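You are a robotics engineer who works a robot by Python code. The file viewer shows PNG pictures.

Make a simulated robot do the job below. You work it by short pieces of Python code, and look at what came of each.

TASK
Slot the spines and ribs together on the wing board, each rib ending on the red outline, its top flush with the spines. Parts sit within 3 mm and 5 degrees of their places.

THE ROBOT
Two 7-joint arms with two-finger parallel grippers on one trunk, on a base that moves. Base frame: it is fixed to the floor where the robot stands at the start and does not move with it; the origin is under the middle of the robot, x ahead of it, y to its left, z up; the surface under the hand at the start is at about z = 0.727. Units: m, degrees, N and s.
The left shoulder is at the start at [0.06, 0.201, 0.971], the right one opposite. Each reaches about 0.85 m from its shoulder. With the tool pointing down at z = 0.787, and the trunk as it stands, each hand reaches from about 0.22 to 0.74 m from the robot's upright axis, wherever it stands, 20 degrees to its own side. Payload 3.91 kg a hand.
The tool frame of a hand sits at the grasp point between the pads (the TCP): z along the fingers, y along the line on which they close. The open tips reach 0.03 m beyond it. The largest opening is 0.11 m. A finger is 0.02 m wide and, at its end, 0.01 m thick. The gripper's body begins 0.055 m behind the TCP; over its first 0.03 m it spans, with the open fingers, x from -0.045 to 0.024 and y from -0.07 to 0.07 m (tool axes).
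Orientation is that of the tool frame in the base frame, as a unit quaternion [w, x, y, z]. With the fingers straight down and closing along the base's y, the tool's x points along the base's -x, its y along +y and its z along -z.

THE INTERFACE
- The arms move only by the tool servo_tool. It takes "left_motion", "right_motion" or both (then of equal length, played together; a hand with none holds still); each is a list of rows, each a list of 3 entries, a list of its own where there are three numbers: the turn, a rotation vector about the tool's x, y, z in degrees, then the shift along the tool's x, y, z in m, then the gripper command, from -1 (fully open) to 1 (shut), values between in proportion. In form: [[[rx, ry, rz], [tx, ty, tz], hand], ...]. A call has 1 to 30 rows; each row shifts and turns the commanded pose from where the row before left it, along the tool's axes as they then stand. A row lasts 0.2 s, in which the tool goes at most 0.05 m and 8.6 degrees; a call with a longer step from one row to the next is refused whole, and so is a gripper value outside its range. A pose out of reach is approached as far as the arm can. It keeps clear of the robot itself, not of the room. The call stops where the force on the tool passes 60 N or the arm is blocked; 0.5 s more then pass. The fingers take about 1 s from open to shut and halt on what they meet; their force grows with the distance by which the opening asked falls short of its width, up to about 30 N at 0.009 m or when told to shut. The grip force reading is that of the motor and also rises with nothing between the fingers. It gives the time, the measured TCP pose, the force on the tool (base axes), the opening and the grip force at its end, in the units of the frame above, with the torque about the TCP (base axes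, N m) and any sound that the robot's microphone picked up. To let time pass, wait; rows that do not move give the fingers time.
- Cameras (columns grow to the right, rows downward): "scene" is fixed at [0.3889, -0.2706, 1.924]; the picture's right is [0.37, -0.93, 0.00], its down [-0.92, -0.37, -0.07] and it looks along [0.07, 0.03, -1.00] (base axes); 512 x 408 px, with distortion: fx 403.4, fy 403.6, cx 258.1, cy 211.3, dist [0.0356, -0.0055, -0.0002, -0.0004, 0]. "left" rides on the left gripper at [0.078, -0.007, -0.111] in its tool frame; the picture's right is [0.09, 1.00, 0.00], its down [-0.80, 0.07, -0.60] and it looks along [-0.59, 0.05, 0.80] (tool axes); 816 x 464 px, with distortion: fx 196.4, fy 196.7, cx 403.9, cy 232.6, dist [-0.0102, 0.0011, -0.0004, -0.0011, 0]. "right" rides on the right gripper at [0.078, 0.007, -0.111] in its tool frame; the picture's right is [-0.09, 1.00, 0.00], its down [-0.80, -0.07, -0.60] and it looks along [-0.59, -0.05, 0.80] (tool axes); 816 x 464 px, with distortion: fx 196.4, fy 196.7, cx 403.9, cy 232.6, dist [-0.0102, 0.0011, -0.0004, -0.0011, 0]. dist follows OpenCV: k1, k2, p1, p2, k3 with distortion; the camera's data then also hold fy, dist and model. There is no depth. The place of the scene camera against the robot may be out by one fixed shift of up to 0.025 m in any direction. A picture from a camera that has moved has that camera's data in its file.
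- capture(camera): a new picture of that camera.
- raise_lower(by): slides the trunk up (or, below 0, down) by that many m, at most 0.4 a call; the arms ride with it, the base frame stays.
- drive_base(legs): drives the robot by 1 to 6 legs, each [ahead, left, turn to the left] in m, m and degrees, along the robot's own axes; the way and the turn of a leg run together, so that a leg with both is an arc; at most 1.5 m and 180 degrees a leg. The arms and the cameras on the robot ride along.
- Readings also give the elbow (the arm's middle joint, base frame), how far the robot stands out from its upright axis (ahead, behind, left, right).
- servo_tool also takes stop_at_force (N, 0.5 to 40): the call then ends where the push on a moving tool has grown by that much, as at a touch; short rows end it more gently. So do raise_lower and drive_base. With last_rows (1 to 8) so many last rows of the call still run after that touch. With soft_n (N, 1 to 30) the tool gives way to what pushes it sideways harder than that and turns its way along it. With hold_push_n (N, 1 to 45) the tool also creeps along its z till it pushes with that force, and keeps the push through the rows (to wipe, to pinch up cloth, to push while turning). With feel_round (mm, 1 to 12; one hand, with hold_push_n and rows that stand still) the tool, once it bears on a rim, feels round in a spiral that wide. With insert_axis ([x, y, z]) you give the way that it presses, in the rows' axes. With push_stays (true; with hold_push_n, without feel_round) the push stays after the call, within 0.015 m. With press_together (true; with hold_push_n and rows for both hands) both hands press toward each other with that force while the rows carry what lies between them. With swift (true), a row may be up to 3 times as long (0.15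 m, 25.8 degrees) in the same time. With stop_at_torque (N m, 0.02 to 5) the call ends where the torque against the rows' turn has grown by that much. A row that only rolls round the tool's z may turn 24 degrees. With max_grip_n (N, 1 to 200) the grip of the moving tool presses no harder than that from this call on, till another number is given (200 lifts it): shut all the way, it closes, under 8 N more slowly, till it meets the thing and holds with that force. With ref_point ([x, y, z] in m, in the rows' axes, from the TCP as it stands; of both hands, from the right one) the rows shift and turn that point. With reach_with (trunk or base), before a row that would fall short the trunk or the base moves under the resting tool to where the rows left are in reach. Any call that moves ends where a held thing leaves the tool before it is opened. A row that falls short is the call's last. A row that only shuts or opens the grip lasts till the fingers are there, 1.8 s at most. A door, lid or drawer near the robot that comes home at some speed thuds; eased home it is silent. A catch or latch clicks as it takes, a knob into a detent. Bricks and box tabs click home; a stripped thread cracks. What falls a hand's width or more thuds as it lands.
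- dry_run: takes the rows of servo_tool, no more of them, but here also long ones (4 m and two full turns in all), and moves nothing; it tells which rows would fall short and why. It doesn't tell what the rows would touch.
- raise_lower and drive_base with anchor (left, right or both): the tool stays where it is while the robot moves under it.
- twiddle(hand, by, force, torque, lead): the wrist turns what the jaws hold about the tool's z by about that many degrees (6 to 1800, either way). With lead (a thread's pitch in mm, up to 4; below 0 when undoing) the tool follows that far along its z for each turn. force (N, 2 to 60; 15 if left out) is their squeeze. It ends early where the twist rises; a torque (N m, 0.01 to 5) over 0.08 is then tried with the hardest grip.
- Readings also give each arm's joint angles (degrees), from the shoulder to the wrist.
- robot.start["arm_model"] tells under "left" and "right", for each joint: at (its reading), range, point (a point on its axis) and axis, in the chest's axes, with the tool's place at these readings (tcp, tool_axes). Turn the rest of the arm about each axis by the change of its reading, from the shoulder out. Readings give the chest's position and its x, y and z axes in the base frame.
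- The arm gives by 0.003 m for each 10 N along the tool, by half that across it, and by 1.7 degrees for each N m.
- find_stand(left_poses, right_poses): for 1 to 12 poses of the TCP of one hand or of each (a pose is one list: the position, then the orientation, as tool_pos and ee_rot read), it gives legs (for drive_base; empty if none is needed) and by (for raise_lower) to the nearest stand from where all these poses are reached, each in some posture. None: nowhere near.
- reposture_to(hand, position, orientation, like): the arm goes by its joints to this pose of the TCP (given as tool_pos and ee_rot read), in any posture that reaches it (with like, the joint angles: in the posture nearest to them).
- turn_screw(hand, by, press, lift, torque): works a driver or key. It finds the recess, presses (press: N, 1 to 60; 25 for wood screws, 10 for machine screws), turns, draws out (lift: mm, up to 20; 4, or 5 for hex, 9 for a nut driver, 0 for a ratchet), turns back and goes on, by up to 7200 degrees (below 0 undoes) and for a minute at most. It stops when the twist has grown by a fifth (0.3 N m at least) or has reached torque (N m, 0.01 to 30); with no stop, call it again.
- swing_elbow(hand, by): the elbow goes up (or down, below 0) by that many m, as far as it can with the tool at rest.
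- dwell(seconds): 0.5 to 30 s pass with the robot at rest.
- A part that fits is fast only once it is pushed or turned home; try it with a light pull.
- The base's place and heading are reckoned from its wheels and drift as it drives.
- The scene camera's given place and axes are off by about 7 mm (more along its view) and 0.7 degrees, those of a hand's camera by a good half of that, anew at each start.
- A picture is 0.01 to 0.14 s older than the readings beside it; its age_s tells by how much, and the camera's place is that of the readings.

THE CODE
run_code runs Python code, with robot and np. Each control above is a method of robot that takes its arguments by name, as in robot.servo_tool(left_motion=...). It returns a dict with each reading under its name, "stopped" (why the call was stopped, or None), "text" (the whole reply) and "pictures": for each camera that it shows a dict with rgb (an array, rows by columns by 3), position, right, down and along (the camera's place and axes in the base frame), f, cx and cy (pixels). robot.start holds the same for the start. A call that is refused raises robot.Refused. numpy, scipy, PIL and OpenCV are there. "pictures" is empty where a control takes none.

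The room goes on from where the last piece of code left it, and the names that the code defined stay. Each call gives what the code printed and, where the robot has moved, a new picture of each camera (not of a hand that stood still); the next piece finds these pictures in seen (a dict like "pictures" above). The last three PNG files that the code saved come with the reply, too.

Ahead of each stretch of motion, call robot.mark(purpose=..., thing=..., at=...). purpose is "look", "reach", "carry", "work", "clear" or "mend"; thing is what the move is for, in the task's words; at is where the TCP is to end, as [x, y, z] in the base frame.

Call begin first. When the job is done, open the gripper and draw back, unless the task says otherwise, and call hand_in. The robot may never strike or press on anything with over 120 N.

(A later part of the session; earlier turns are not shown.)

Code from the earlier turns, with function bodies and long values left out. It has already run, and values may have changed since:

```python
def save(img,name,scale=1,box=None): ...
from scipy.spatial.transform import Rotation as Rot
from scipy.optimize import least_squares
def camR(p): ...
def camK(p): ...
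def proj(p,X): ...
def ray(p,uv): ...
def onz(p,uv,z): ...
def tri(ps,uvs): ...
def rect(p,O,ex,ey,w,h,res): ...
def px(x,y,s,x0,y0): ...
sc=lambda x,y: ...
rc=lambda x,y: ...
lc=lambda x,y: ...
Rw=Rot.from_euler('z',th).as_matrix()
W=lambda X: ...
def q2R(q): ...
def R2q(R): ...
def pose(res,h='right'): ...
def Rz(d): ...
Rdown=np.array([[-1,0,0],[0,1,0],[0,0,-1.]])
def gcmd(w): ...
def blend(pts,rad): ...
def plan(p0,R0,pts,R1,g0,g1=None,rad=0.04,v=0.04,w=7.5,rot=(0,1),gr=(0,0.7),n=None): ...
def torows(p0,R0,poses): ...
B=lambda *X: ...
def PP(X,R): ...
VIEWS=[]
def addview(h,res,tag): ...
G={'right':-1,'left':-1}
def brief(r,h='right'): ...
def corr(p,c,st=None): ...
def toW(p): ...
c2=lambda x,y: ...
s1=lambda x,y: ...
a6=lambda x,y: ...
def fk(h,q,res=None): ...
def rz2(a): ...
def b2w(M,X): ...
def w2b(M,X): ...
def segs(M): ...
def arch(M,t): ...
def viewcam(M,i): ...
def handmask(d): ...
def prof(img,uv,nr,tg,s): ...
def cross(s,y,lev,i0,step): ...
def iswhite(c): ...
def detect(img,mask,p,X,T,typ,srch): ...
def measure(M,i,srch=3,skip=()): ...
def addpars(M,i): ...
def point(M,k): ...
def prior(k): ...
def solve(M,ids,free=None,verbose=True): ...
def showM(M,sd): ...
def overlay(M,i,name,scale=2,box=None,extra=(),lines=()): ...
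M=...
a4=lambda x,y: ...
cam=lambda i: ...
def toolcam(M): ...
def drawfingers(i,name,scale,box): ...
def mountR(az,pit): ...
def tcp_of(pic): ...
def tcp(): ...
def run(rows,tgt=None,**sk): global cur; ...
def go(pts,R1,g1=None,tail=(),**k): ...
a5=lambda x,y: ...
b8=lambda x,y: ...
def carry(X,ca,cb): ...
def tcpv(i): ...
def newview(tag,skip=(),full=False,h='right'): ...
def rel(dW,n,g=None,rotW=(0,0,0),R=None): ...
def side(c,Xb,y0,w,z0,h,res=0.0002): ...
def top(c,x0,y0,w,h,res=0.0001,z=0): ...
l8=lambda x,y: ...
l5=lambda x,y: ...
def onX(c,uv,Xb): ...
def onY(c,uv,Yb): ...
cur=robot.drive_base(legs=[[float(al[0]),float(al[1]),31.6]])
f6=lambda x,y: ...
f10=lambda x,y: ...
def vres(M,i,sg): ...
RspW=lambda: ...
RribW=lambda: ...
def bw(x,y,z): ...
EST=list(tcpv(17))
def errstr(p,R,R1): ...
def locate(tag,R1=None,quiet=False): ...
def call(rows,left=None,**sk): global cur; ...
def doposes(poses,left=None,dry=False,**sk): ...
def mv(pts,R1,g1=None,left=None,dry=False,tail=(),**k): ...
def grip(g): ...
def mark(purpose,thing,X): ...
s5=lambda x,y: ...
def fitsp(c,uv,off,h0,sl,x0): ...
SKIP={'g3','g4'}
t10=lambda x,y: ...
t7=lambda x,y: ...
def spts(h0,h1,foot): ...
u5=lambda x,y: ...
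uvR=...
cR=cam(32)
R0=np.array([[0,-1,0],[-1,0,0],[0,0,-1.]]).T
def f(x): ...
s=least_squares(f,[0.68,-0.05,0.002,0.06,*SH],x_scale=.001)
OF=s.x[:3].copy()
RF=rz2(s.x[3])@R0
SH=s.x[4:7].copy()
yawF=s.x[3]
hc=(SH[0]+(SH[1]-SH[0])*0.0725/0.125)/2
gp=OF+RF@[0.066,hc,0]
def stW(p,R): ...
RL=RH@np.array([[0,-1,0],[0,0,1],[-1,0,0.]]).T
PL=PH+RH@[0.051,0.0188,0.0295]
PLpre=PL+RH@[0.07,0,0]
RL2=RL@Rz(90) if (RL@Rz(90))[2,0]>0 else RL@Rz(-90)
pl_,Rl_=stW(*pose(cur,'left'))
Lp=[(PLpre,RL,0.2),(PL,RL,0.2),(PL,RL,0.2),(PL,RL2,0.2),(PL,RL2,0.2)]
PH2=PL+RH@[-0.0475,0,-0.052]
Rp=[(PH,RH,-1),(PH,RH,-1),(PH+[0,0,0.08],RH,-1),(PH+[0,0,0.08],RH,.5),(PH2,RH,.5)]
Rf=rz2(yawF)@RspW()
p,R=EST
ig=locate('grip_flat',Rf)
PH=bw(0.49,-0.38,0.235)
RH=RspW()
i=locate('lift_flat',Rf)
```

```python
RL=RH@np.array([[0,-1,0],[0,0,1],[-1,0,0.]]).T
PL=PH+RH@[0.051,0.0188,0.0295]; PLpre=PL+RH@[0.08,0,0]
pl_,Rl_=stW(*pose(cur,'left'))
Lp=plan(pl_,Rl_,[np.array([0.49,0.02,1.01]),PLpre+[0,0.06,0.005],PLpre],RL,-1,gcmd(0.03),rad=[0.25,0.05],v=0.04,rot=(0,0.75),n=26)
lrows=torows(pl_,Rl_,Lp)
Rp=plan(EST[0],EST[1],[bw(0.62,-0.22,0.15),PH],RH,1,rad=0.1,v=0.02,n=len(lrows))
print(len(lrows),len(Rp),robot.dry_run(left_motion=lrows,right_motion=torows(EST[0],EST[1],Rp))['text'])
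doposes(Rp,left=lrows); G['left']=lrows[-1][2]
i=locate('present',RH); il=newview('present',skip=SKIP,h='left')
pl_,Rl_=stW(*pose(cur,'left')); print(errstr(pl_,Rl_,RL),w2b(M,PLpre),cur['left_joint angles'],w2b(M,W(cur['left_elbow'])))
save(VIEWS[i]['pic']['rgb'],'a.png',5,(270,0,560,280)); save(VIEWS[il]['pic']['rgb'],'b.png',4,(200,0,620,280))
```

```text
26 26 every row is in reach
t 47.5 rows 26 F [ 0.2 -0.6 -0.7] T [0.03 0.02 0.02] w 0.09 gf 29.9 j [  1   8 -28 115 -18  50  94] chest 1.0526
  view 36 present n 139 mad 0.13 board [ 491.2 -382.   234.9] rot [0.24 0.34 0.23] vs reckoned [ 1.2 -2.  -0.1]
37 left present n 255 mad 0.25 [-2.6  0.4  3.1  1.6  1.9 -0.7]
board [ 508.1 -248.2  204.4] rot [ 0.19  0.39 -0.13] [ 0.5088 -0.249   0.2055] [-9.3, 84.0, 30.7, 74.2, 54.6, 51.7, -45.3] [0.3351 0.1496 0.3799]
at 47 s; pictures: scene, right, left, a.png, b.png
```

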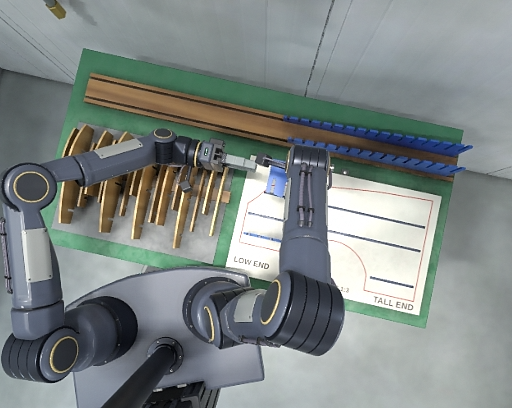

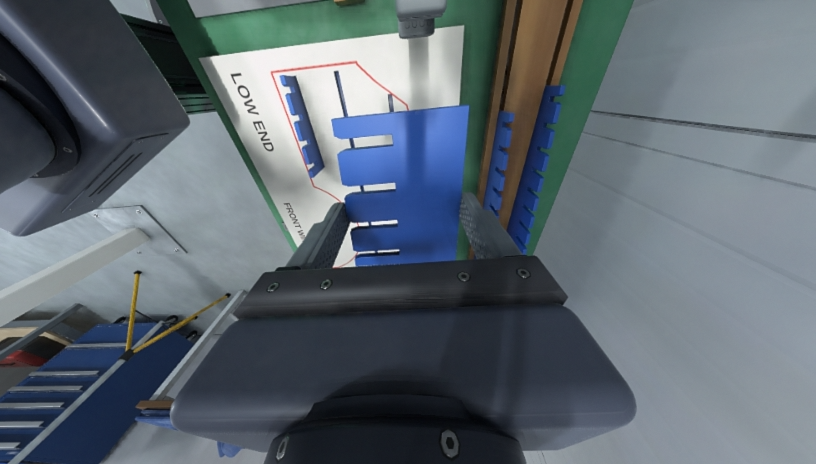

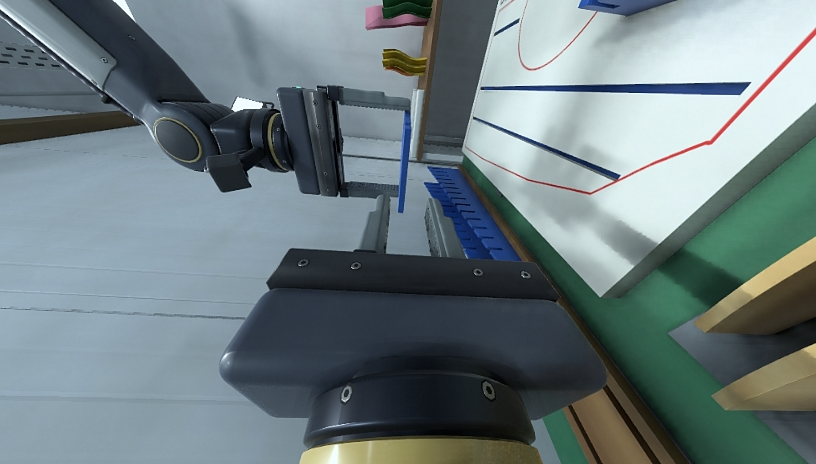

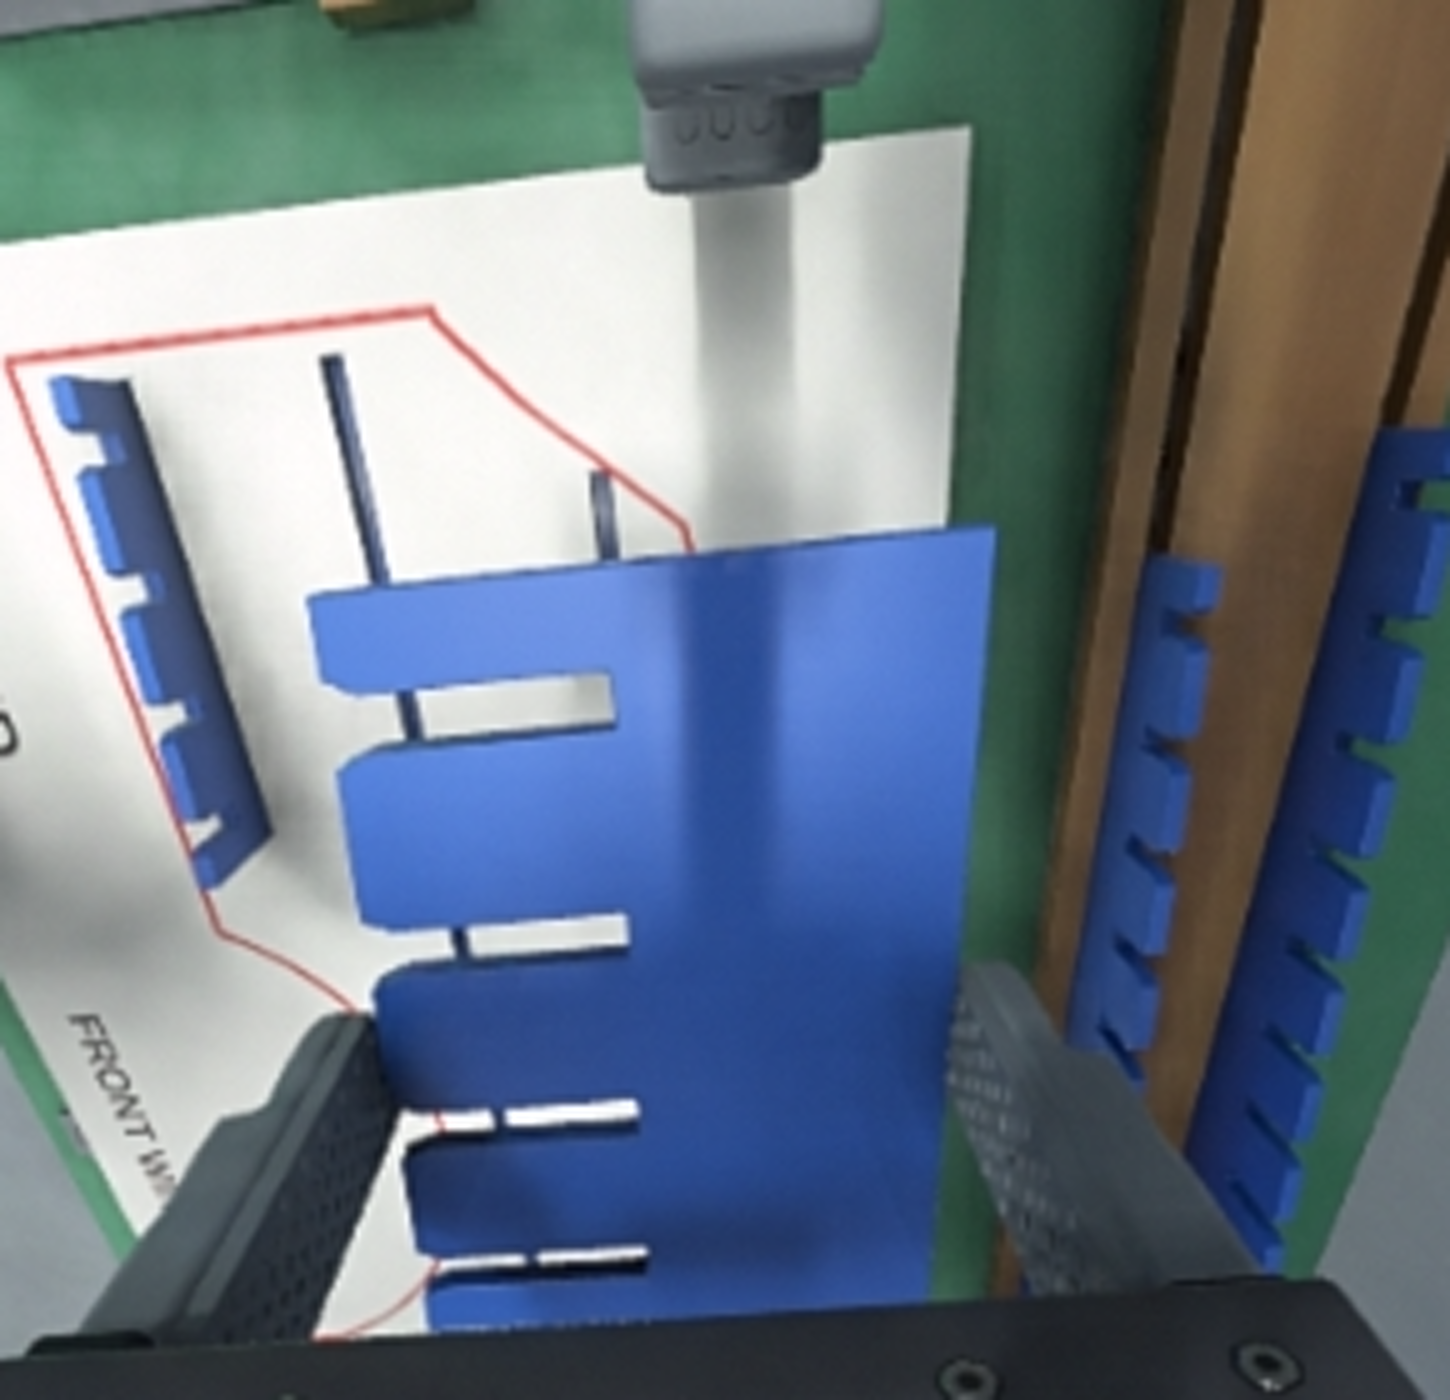

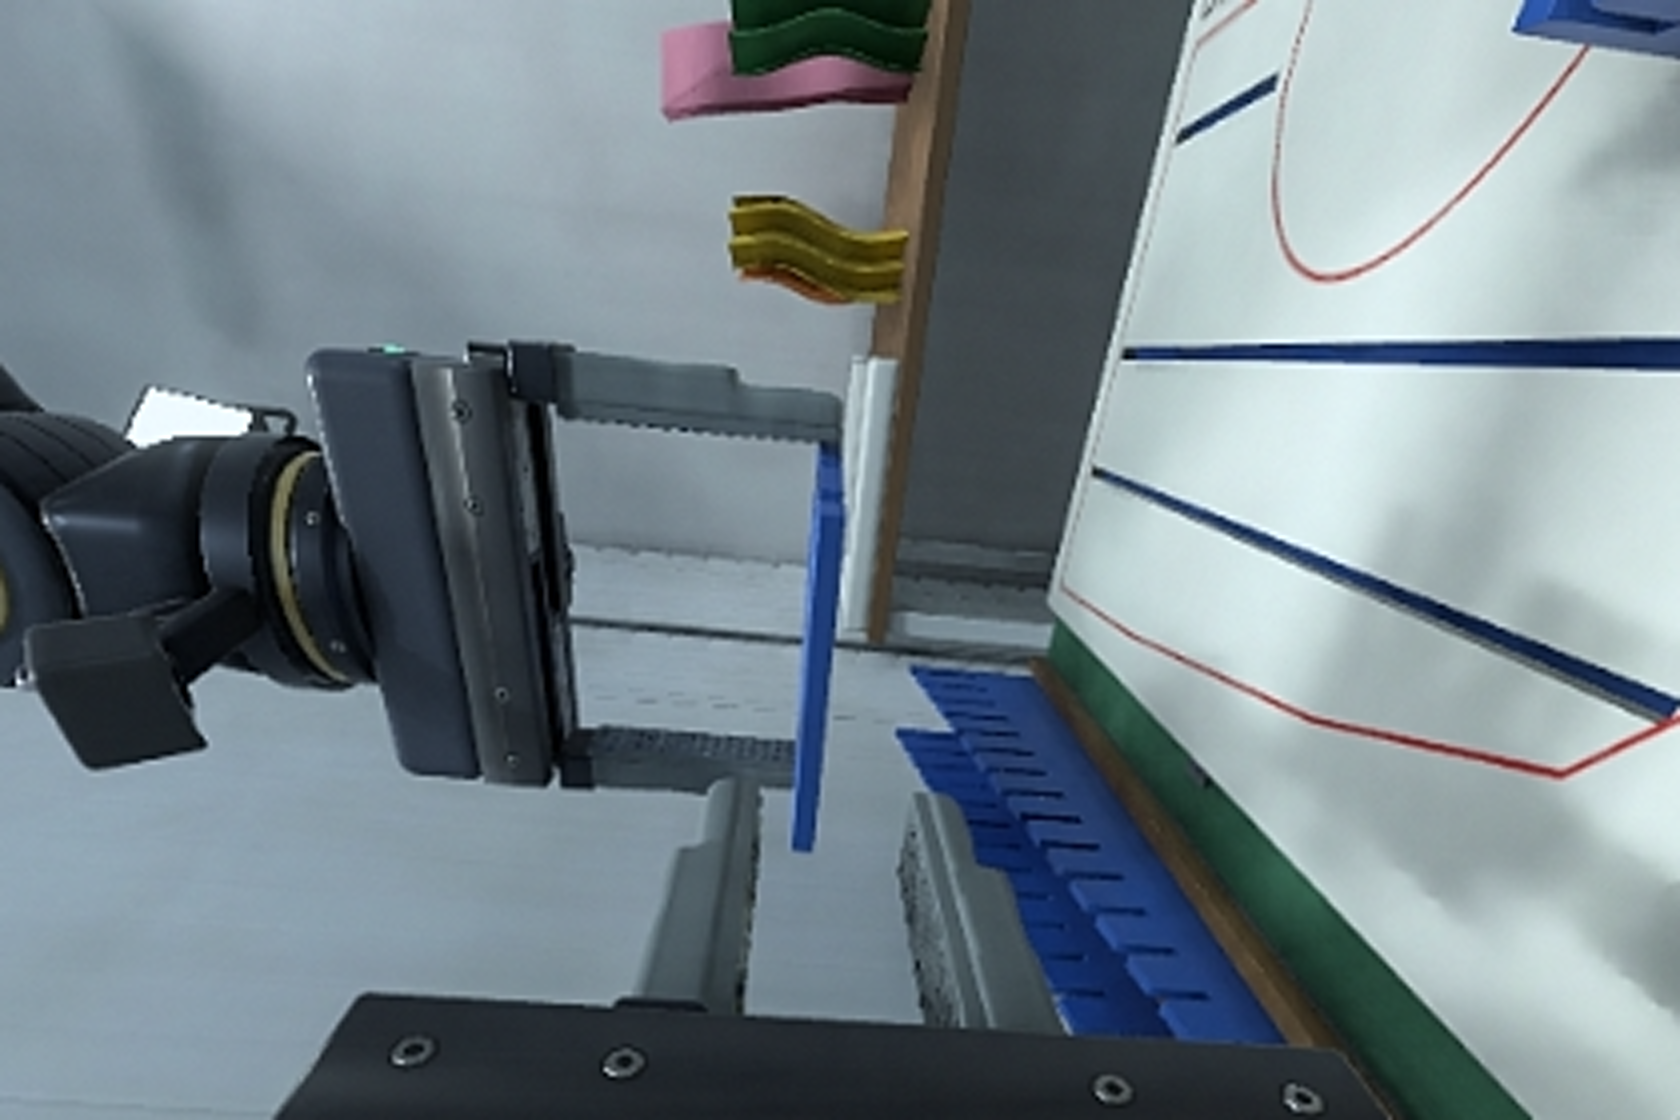

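```python
MRL=mountR(-5.03,36.42); MTL=np.array([0.078,-0.0069,-0.1108])
def toolcamL(M):
    p=dict(VIEWS[2]['pic']); p['position']=MTL; p['right'],p['down'],p['along']=MRL
    return corr(p,np.array([M['cleft%d'%k] for k in range(6)]))
ids=[i for i,d in enumerate(VIEWS) if len(d.get('meas',[]))>40]
w4=lambda x,y:px(x,y,4,200,0)
wl=cur['left_gripper_width']/2
LOBS=[([.01,-wl,.03],w4(758,785)),([.01,wl,.03],w4(918,795)),([.01,-.0549,.03],lc(820,465)),([.01,.0549,.03],lc(1138,486))]
_vres2=vres
def vres(M,i,sg):
    r=_vres2(M,i,sg)
    if i==2: r=np.r_[r,((proj(toolcamL(M),[o[0] for o in LOBS])-np.array([o[1] for o in LOBS]))/np.array([0.6,1])).ravel()]
    return r
sd=solve(M,ids,verbose=False); showM(M,sd)
tl=toolcamL(M); print(tl['position'],proj(tl,[o[0] for o in LOBS])-np.array([o[1] for o in LOBS]))
def tcpvL(i):
    c=cam(i); t=toolcamL(M); R=camR(c).T@camR(t); return c['position']-R@t['position'],R
pR,RR=tcpv(36); pL,RLc=tcpvL(37); EST[:]=[pR,RR]
# plate in the right tool frame, from the picture it was lifted in
uvR=np.array([px(*q,5,270,0) for q in[(996,526),(307,597),(609,671),(615,722),(626,913),(629,945),(637,1100),(638,1118),(645,1246)]])
sel=[0,2,4,5,6,7,8,9,10]; tc=toolcam(M)
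def f(x):
    R=Rot.from_rotvec(x[3:]).as_matrix()@np.array([[-1,0,0],[0,-1,0],[0,0,1.]]).T; P=spts(*SH)[sel]@R.T+x[:3]; return np.r_[((proj(tc,P)-uvR)/0.4).ravel()[[0,1,2,3,4,5,6,8,9,10,12,13,14,16,17]],x[3:5]/0.01]
s=least_squares(f,[0.066,0.045,0.026,0,0,0],x_scale=.001); print(s.x,s.fun.round(1))
Pt=spts(*SH)[:4]@(Rot.from_rotvec(s.x[3:]).as_matrix()@np.diag([-1,-1,1.])).T+s.x[:3]+[0,0,0.003]
PinL=(Pt@RR.T+pR-pL)@RLc; print(PinL); print(proj(tl,PinL[[0,2]]),w4(802,850),w4(830,510))
for uv,P in((w4(802,850),PinL[0]),(w4(830,510),PinL[2])):
    print(tl['position']+ray(tl,uv)*np.linalg.norm(P-tl['position']))
```

```text
bpsi=-0.0086(1.0) zb=0.7245(0.6) g1=0.4748(0.4) g2=0.4050(0.4) g3=0.3450(0.5) g4=0.2999(0.4) g1L=-0.3077(0.7) g2L=-0.2758(0.4) gR=-0.7841(0.7) g3R=-0.4011(0.6) g4L=-0.6595(0.9) ox1=0.3159(0.4) ox2=0.2601(0.5) oyl=-0.2685(0.4) oyr=-0.7928(0.5) xn=0.2249(0.5) xf=0.5750(0.5) yl=-0.2454(0.4) yr=-0.8157(0.5) acx=0.2647(0.6) acy=-0.5388(0.4) ar=0.1152(0.4) cscene0=-0.0002(3.0) cscene1=-0.0033(3.1) cscene2=0.0055(1.1) cscene3=-0.0060(3.7) cscene4=0.0047(3.6) cscene5=0.0198(1.4) cright0=0.0008(0.6) cright1=-0.0054(0.8) cright2=-0.0018(0.9) cright3=0.0021(0.2) cright4=-0.0012(0.3) cright5=0.0011(0.6) cleft0=0.0010(1.0) cleft1=0.0028(0.9) cleft2=0.0063(0.9) cleft3=-0.0035(0.3) cleft4=0.0009(0.4) cleft5=-0.0094(0.6) aL_x=0.3167(0.5) aL_y=-0.4340(0.6) aR_x=0.2595(0.8) aR_y=-0.6486(0.9) nose_x=0.4367(0.4) nose_y=-0.2692(0.5) o2_x=0.5004(0.6) o2_y=-0.3236(0.7) oFR_x=0.5543(1.0) oFR_y=-0.7940(1.2) s1_0=0.0011(0.6) s1_1=0.0008(0.6) s1_2=0.0011(1.0)
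[ 0.0825 -0.0108 -0.1189] [[ 1.3092 -0.0097]
 [-2.8018  0.1868]
 [ 0.1799 -1.2337]
 [-1.0562 -0.1234]]
[ 0.0672  0.0453  0.0262  0.0025  0.0089 -0.0021] [ 0.2 -0.2  0.8  0.7 -0.3 -1.   0.2 -1.2  0.2  0.2 -0.9 -0.   1.  -0.3  0.4  0.3  0.9]
[[-0.0277 -0.0049  0.0666]
 [-0.0286 -0.0037  0.1916]
 [ 0.0541 -0.0053  0.0672]
 [ 0.0687 -0.0041  0.1923]]
[[399.8387 213.2347]
 [406.2803 130.0924]] [400.125 212.125] [407.125 127.125]
[-0.0266 -0.0046  0.0672]
[ 0.0564 -0.0047  0.0675]
at 47 s; pictures: none, as the robot has not moved
```

```python
def callL(rows,**sk):
    global cur
    cur=robot.servo_tool(left_motion=rows,**sk); G['left']=rows[-1][2]
    print('t %.1f'%cur['time'],cur['stopped'],'L F',W(cur['left_contact_force']).round(1),'w',cur['left_gripper_width'],cur['left_grip_force'],'| R F',W(cur['right_contact_force']).round(1),'w',cur['right_gripper_width'],cur['left_joint angles'])
I3=np.eye(3); Z3=np.zeros(3)
mark('mend','tall short spine',pL+RLc@[-0.002,-0.005,0.082])
callL(torows(Z3,I3,plan(Z3,I3,[np.array([-0.002,-0.005,0.03]),np.array([-0.002,-0.005,0.082])],I3,G['left'],gcmd(0.02),rad=0.02,v=0.02)))
il=newview('take',skip=SKIP,h='left'); save(VIEWS[il]['pic']['rgb'],'b.png',5,(300,60,520,280))
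i=locate('take',RH); save(VIEWS[i]['pic']['rgb'],'a.png',5,(270,0,560,280))
```

```text
t 49.5 None L F [-0.  -0.2  0.2] w 0.0203 0.1 | R F [-0.2  0.2  0. ] w 0.09 [-19.0, 88.7, 32.9, 67.5, 58.6, 46.3, -44.5]
38 left take n 264 mad 0.17 [-1.7  0.5  1.2  1.3 -0.7  0.3]
  view 39 take n 132 mad 0.11 board [ 491.  -381.6  234.2] rot [0.26 0.37 0.24] vs reckoned [ 0.1  0.3 -0.1]
at 49 s; pictures: scene, left, b.png, a.png
```

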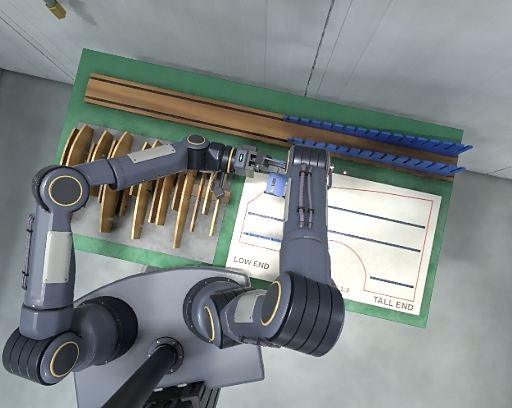

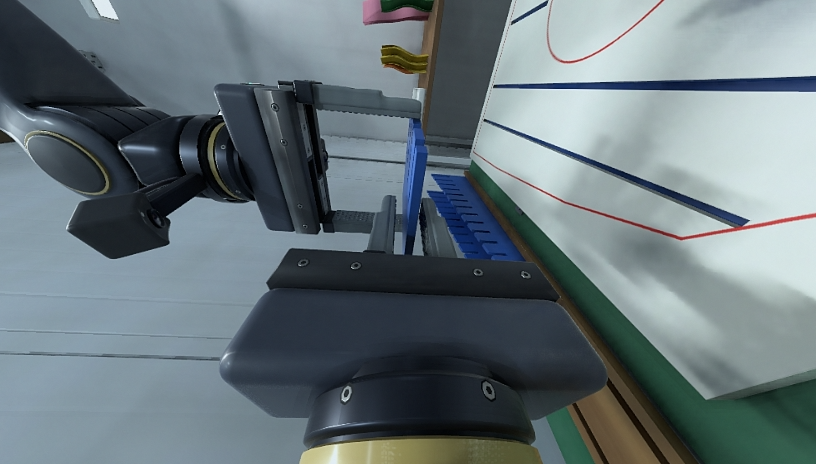

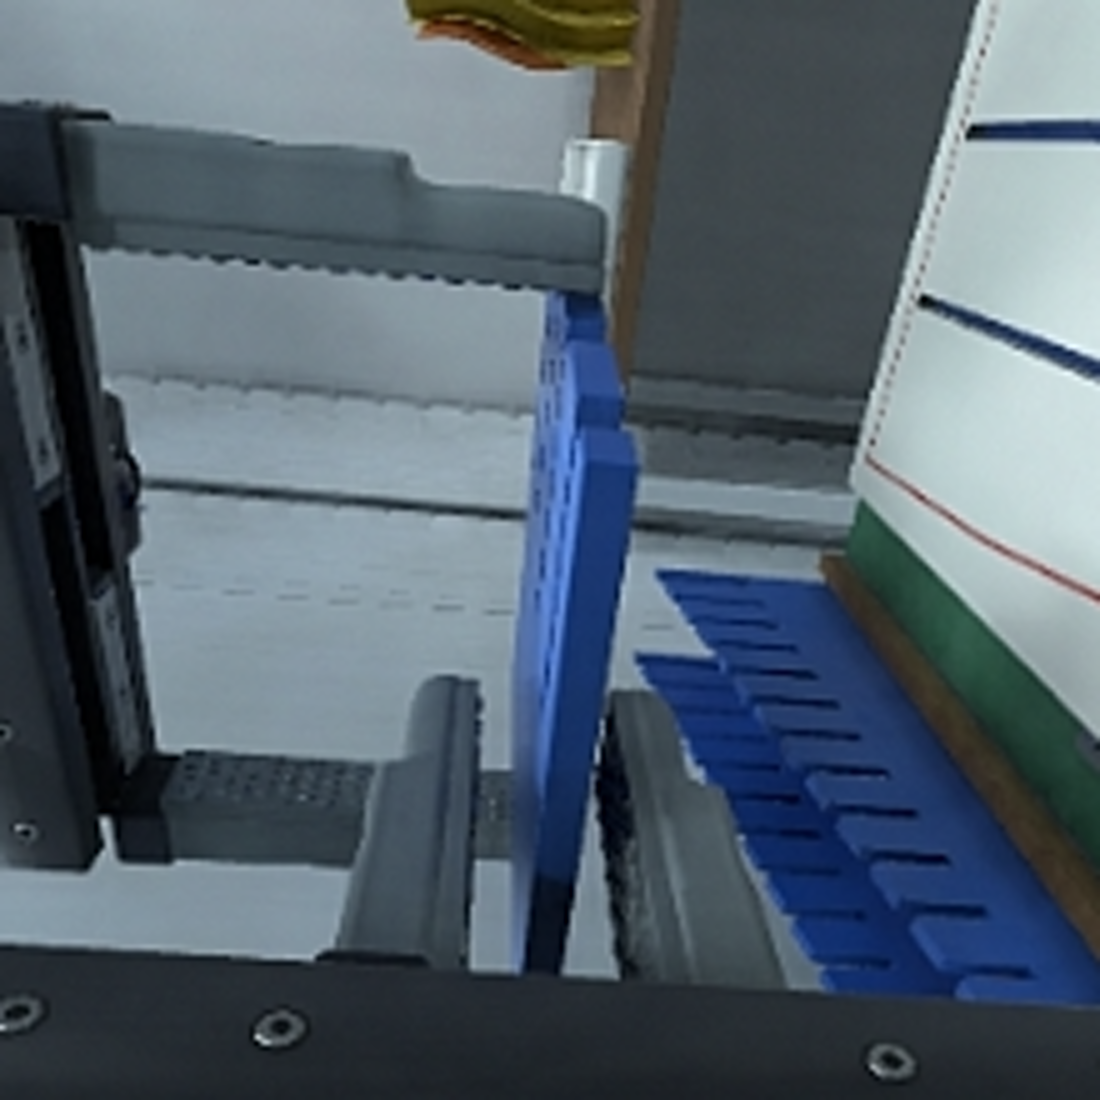

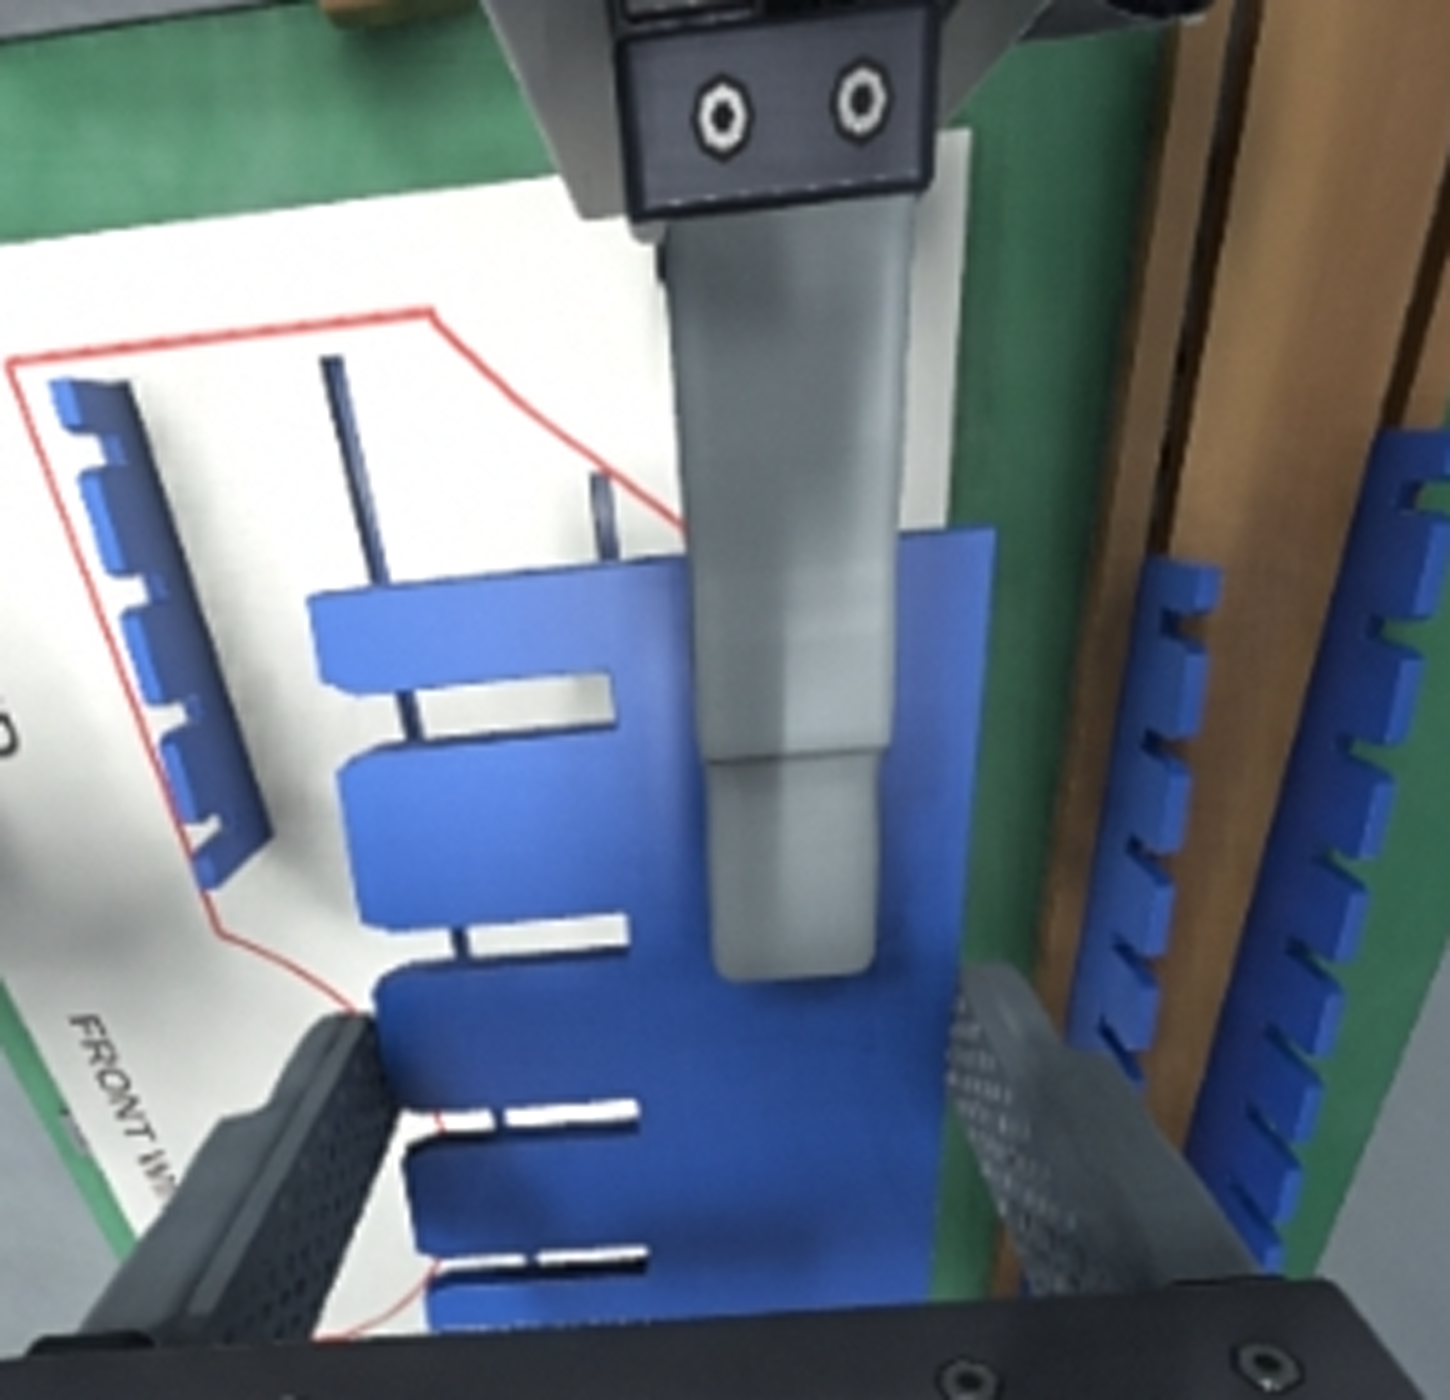

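```python
callL([[[0,0,0],[0,0,0],1]])
grip(gcmd(0.108))
mark('mend','tall short spine',EST[0]+[0,0,0.095])
pR,RR=EST; pL,RLc=tcpvL(38)
RL2=RL@Rz(90) if (RL@Rz(90))[2,0]>0 else RL@Rz(-90)
n=17
tgt=bw(*(w2b(M,pL)*[1,1,0]+[0,-0.0475,w2b(M,pL)[2]+0.115]))
Rp=plan(pR,RR,[pR+[0,0,0.07],tgt],RH,G['right'],gcmd(0.026),rad=0.03,v=0.02,gr=(0.45,0.95),n=10)
Rp+=[Rp[-1]]*(n-len(Rp))
Lp=[(pL,RLc,1)]*3+plan(pL,RLc,[pL+[0,0,1e-6]],RL2,1,w=8.4,n=n-3)
print(len(Rp),len(Lp)); lrows=torows(pL,RLc,Lp)
doposes(Rp,left=lrows); print(cur['left_gripper_width'],cur['left_grip_force'],cur['left_contact_force'])
i=locate('upright',RH); il=newview('upright',skip=SKIP,h='left')
save(VIEWS[il]['pic']['rgb'],'b.png',5,(300,20,520,280)); save(VIEWS[i]['pic']['rgb'],'a.png',5,(300,20,520,280))
```

```text
t 50.2 None L F [-0.   0.5  0. ] w 0.0058 29.7 | R F [ 0.7 -0.9  1.1] w 0.09 [-18.8, 89.0, 33.1, 67.3, 58.6, 46.5, -44.9]
t 51.0 rows 1 F [-0.1  0.1 -0.1] T [-0.01 -0.01  0.  ] w 0.1083 gf 0.0 j [  0   7 -28 115 -18  50  94] chest 1.0496
17 17
t 54.8 rows 17 F [ 0.9 -0.1  0.3] T [ 0.01 -0.02 -0.02] w 0.0254 gf 0.0 j [ -4   2 -25 104 -19  68  97] chest 1.0496
0.0056 29.9 [-0.3, -0.1, 1.0]
  view 40 upright n 153 mad 0.13 board [ 509.  -378.1  319.1] rot [ 0.17  0.06 -0.29] vs reckoned [-1.1 -0.2 -1.2]
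41 left upright n 41 mad 0.21 [-1.   0.   0.3  0.6  0.8  1.7]
at 55 s; pictures: scene, right, left, b.png, a.png
```

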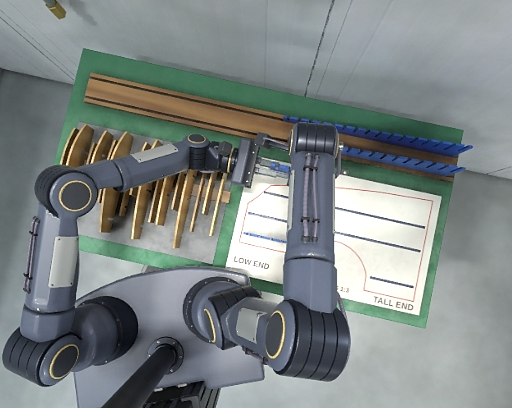

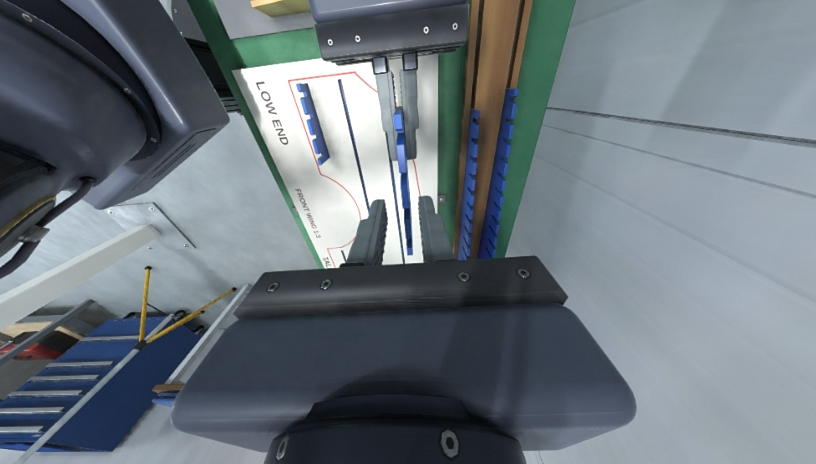

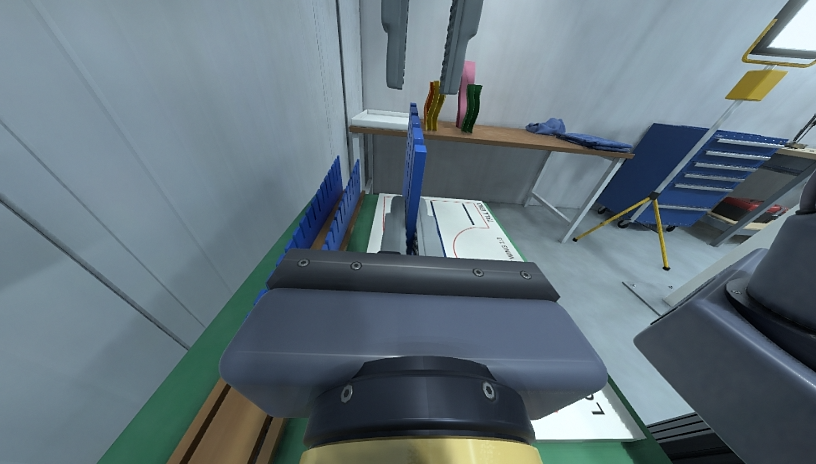

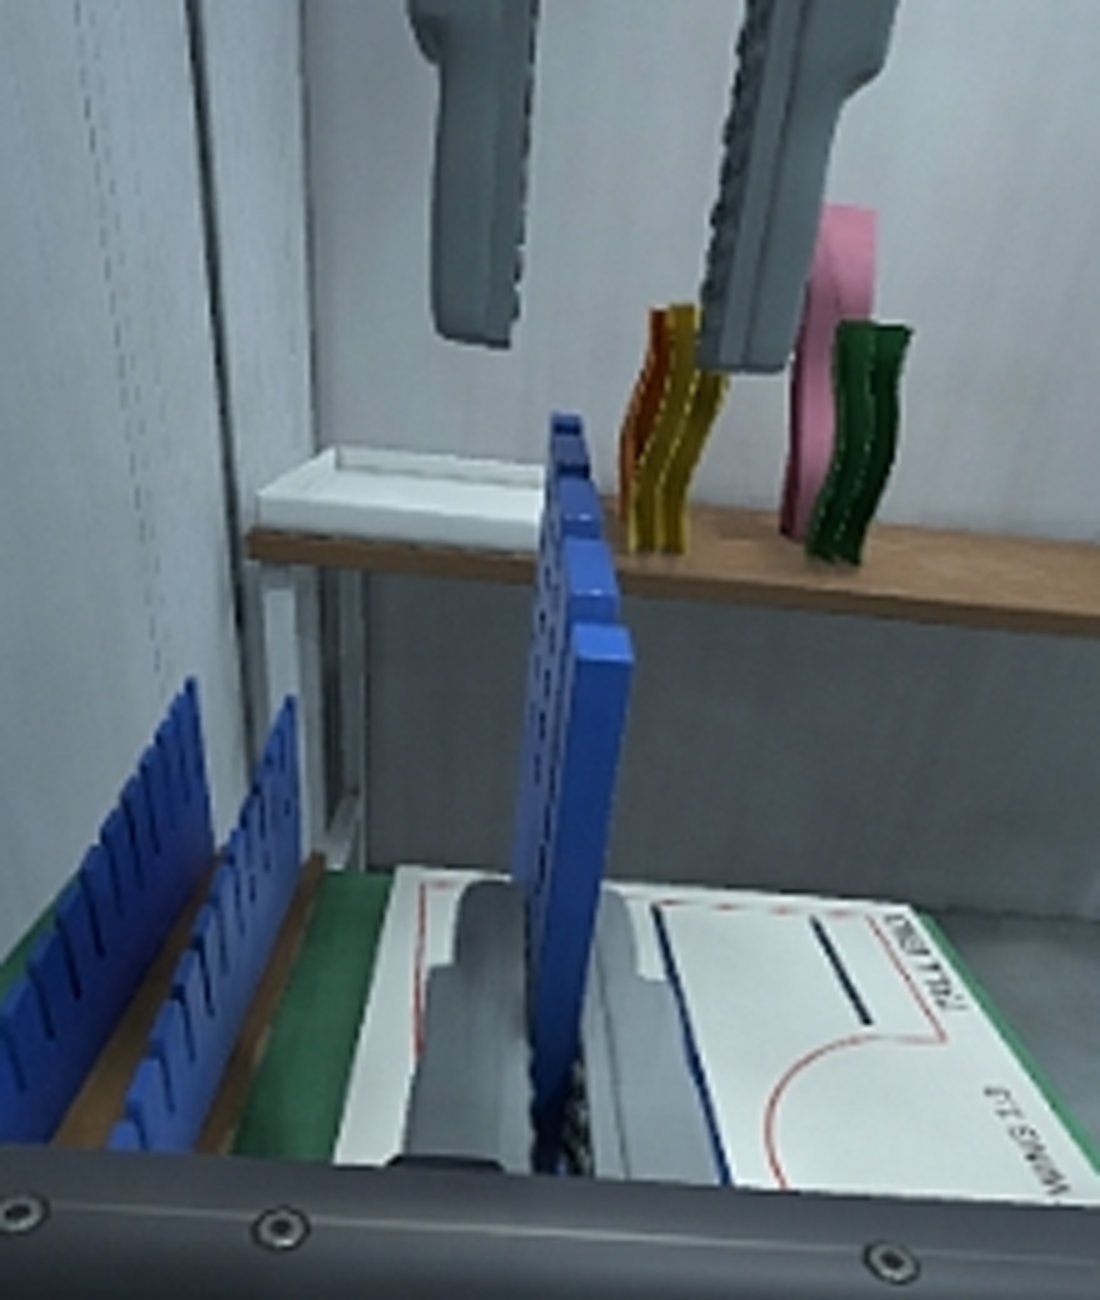

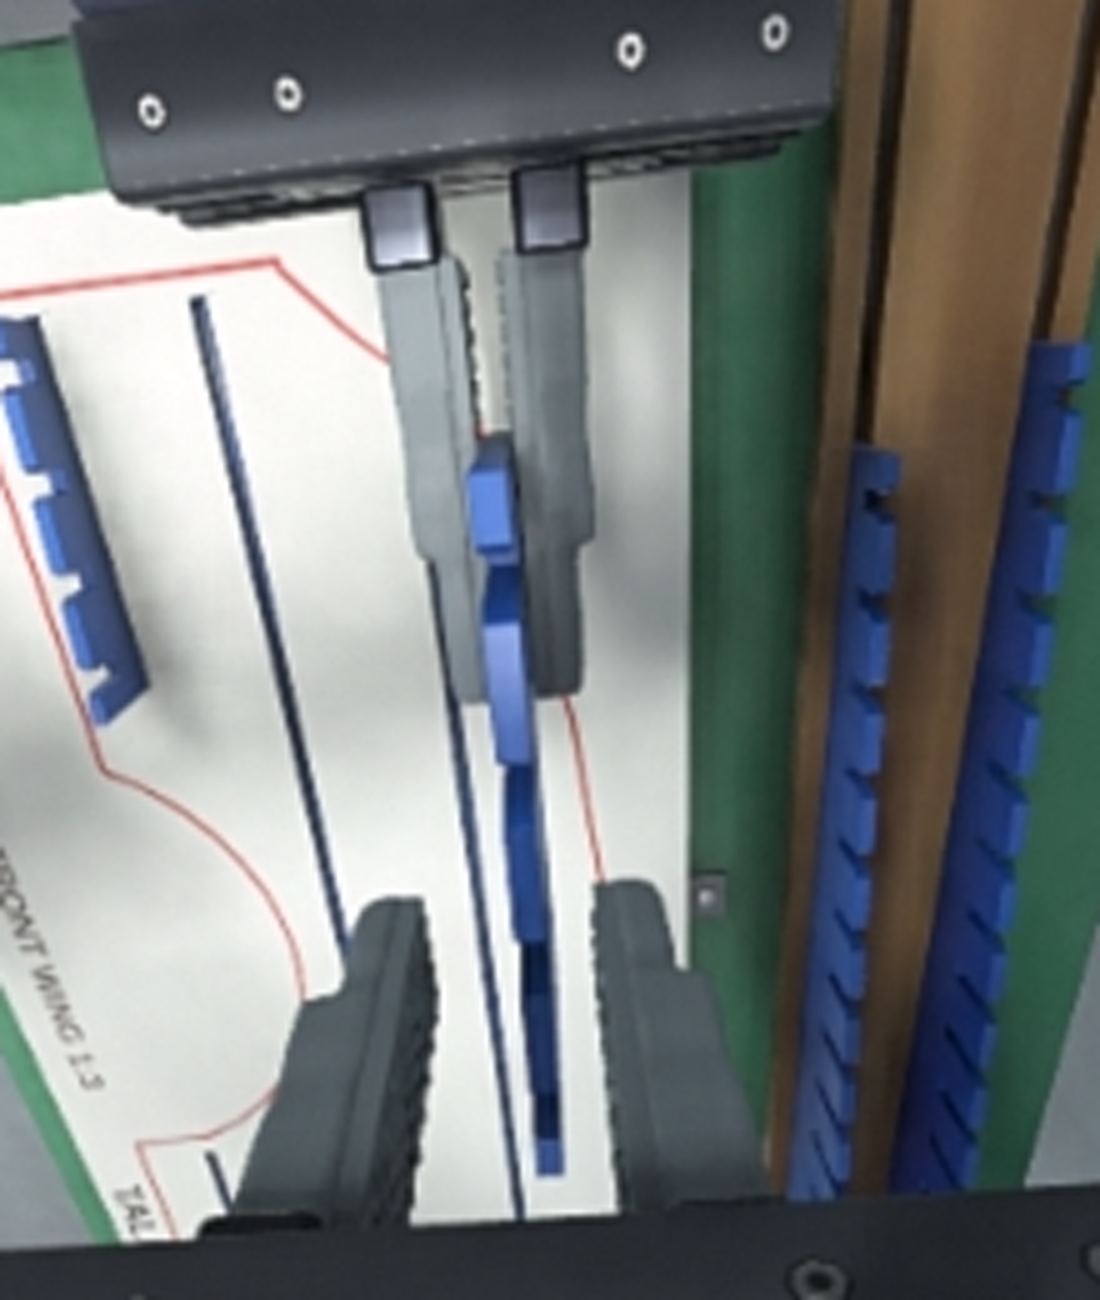

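```python
v5=lambda x,y:px(x,y,5,300,20)
ss=np.array([0,.0405,.0725,.125]); sl_=np.array([0,.0085,.0405,.0725,.1045,.125])
uR=np.array([v5(*q) for q in[(490,474),(513,765),(529,941),(551,1173)]]); uL=np.array([v5(*q) for q in[(604,660),(598,624),(586,537),(576,479),(569,435),(565,414)]])
topf=lambda s:np.stack([0*s,-s,SH[0]+(SH[1]-SH[0])*s/0.125],1)
def f(x):
    R=Rot.from_rotvec(x[3:6]).as_matrix()
    return np.r_[((proj(cam(40),b2w(M,topf(ss)@R.T+x[:3]))-uR)/0.4).ravel(),((proj(cam(41),b2w(M,topf(sl_)@R.T+x[:3]+x[6:9]))-uL)/0.4).ravel(),x[3:6]/[0.008,0.005,0.008],x[6:9]/0.001]
s=least_squares(f,[0.51,-0.315,0.18,0,0,0,0,0,0],x_scale=.001); print(s.x,s.fun.round(1),np.sqrt(np.diag(np.linalg.inv(s.jac.T@s.jac))))
Rs=Rot.from_rotvec(s.x[3:6]).as_matrix(); gpt=s.x[:3]+Rs@[0,-0.0625,0.0895-0.008]; print(gpt, w2b(M,tcpvL(41)[0]))
mark('mend','tall short spine',bw(*gpt))
Rg=rz2(M['bpsi'])@Rs@Rz(-90)@Rdown
mv([bw(gpt[0],gpt[1],gpt[2]+0.035),bw(*gpt)],Rg,gcmd(0.02),v=0.018,rad=0.01,rot=(0,.6))
i=locate('regrip',Rg); il=newview('regrip',skip=SKIP,h='left')
save(VIEWS[il]['pic']['rgb'],'b.png',5,(300,20,520,280)); save(VIEWS[i]['pic']['rgb'],'a.png',5,(300,20,520,280))
```

```text
[ 0.5111 -0.3142  0.1807  0.01   -0.0002 -0.0037  0.0002  0.0003  0.0004] [-0.9  1.1  0.5 -2.3  0.6 -0.2  0.1  1.5 -0.3 -1.6  0.3  1.2 -0.4  1.   0.  -0.   0.1  0.1  0.4 -0.5  1.2 -0.  -0.5  0.2  0.3  0.4] [0.0005 0.0004 0.0006 0.0026 0.005  0.0022 0.0002 0.001  0.0006]
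[ 0.5109 -0.3775  0.2615] [ 0.5112 -0.3307  0.2048]
t 56.1 rows 5 F [0.4 0.1 0.4] T [-0.01 -0.05 -0.01] w 0.0207 gf 0.0 j [  0   7 -27 110 -17  56  95] chest 1.0496
  view 42 regrip n 151 mad 0.14 board [ 511.4 -377.4  261.4] rot [-0.28 -0.18  0.07] vs reckoned [ 0.5  0.1 -0.2]
43 left regrip n 44 mad 0.23 [-1.3  0.1  0.3  0.6  0.9  1.5]
at 56 s; pictures: scene, right, left, b.png, a.png
```

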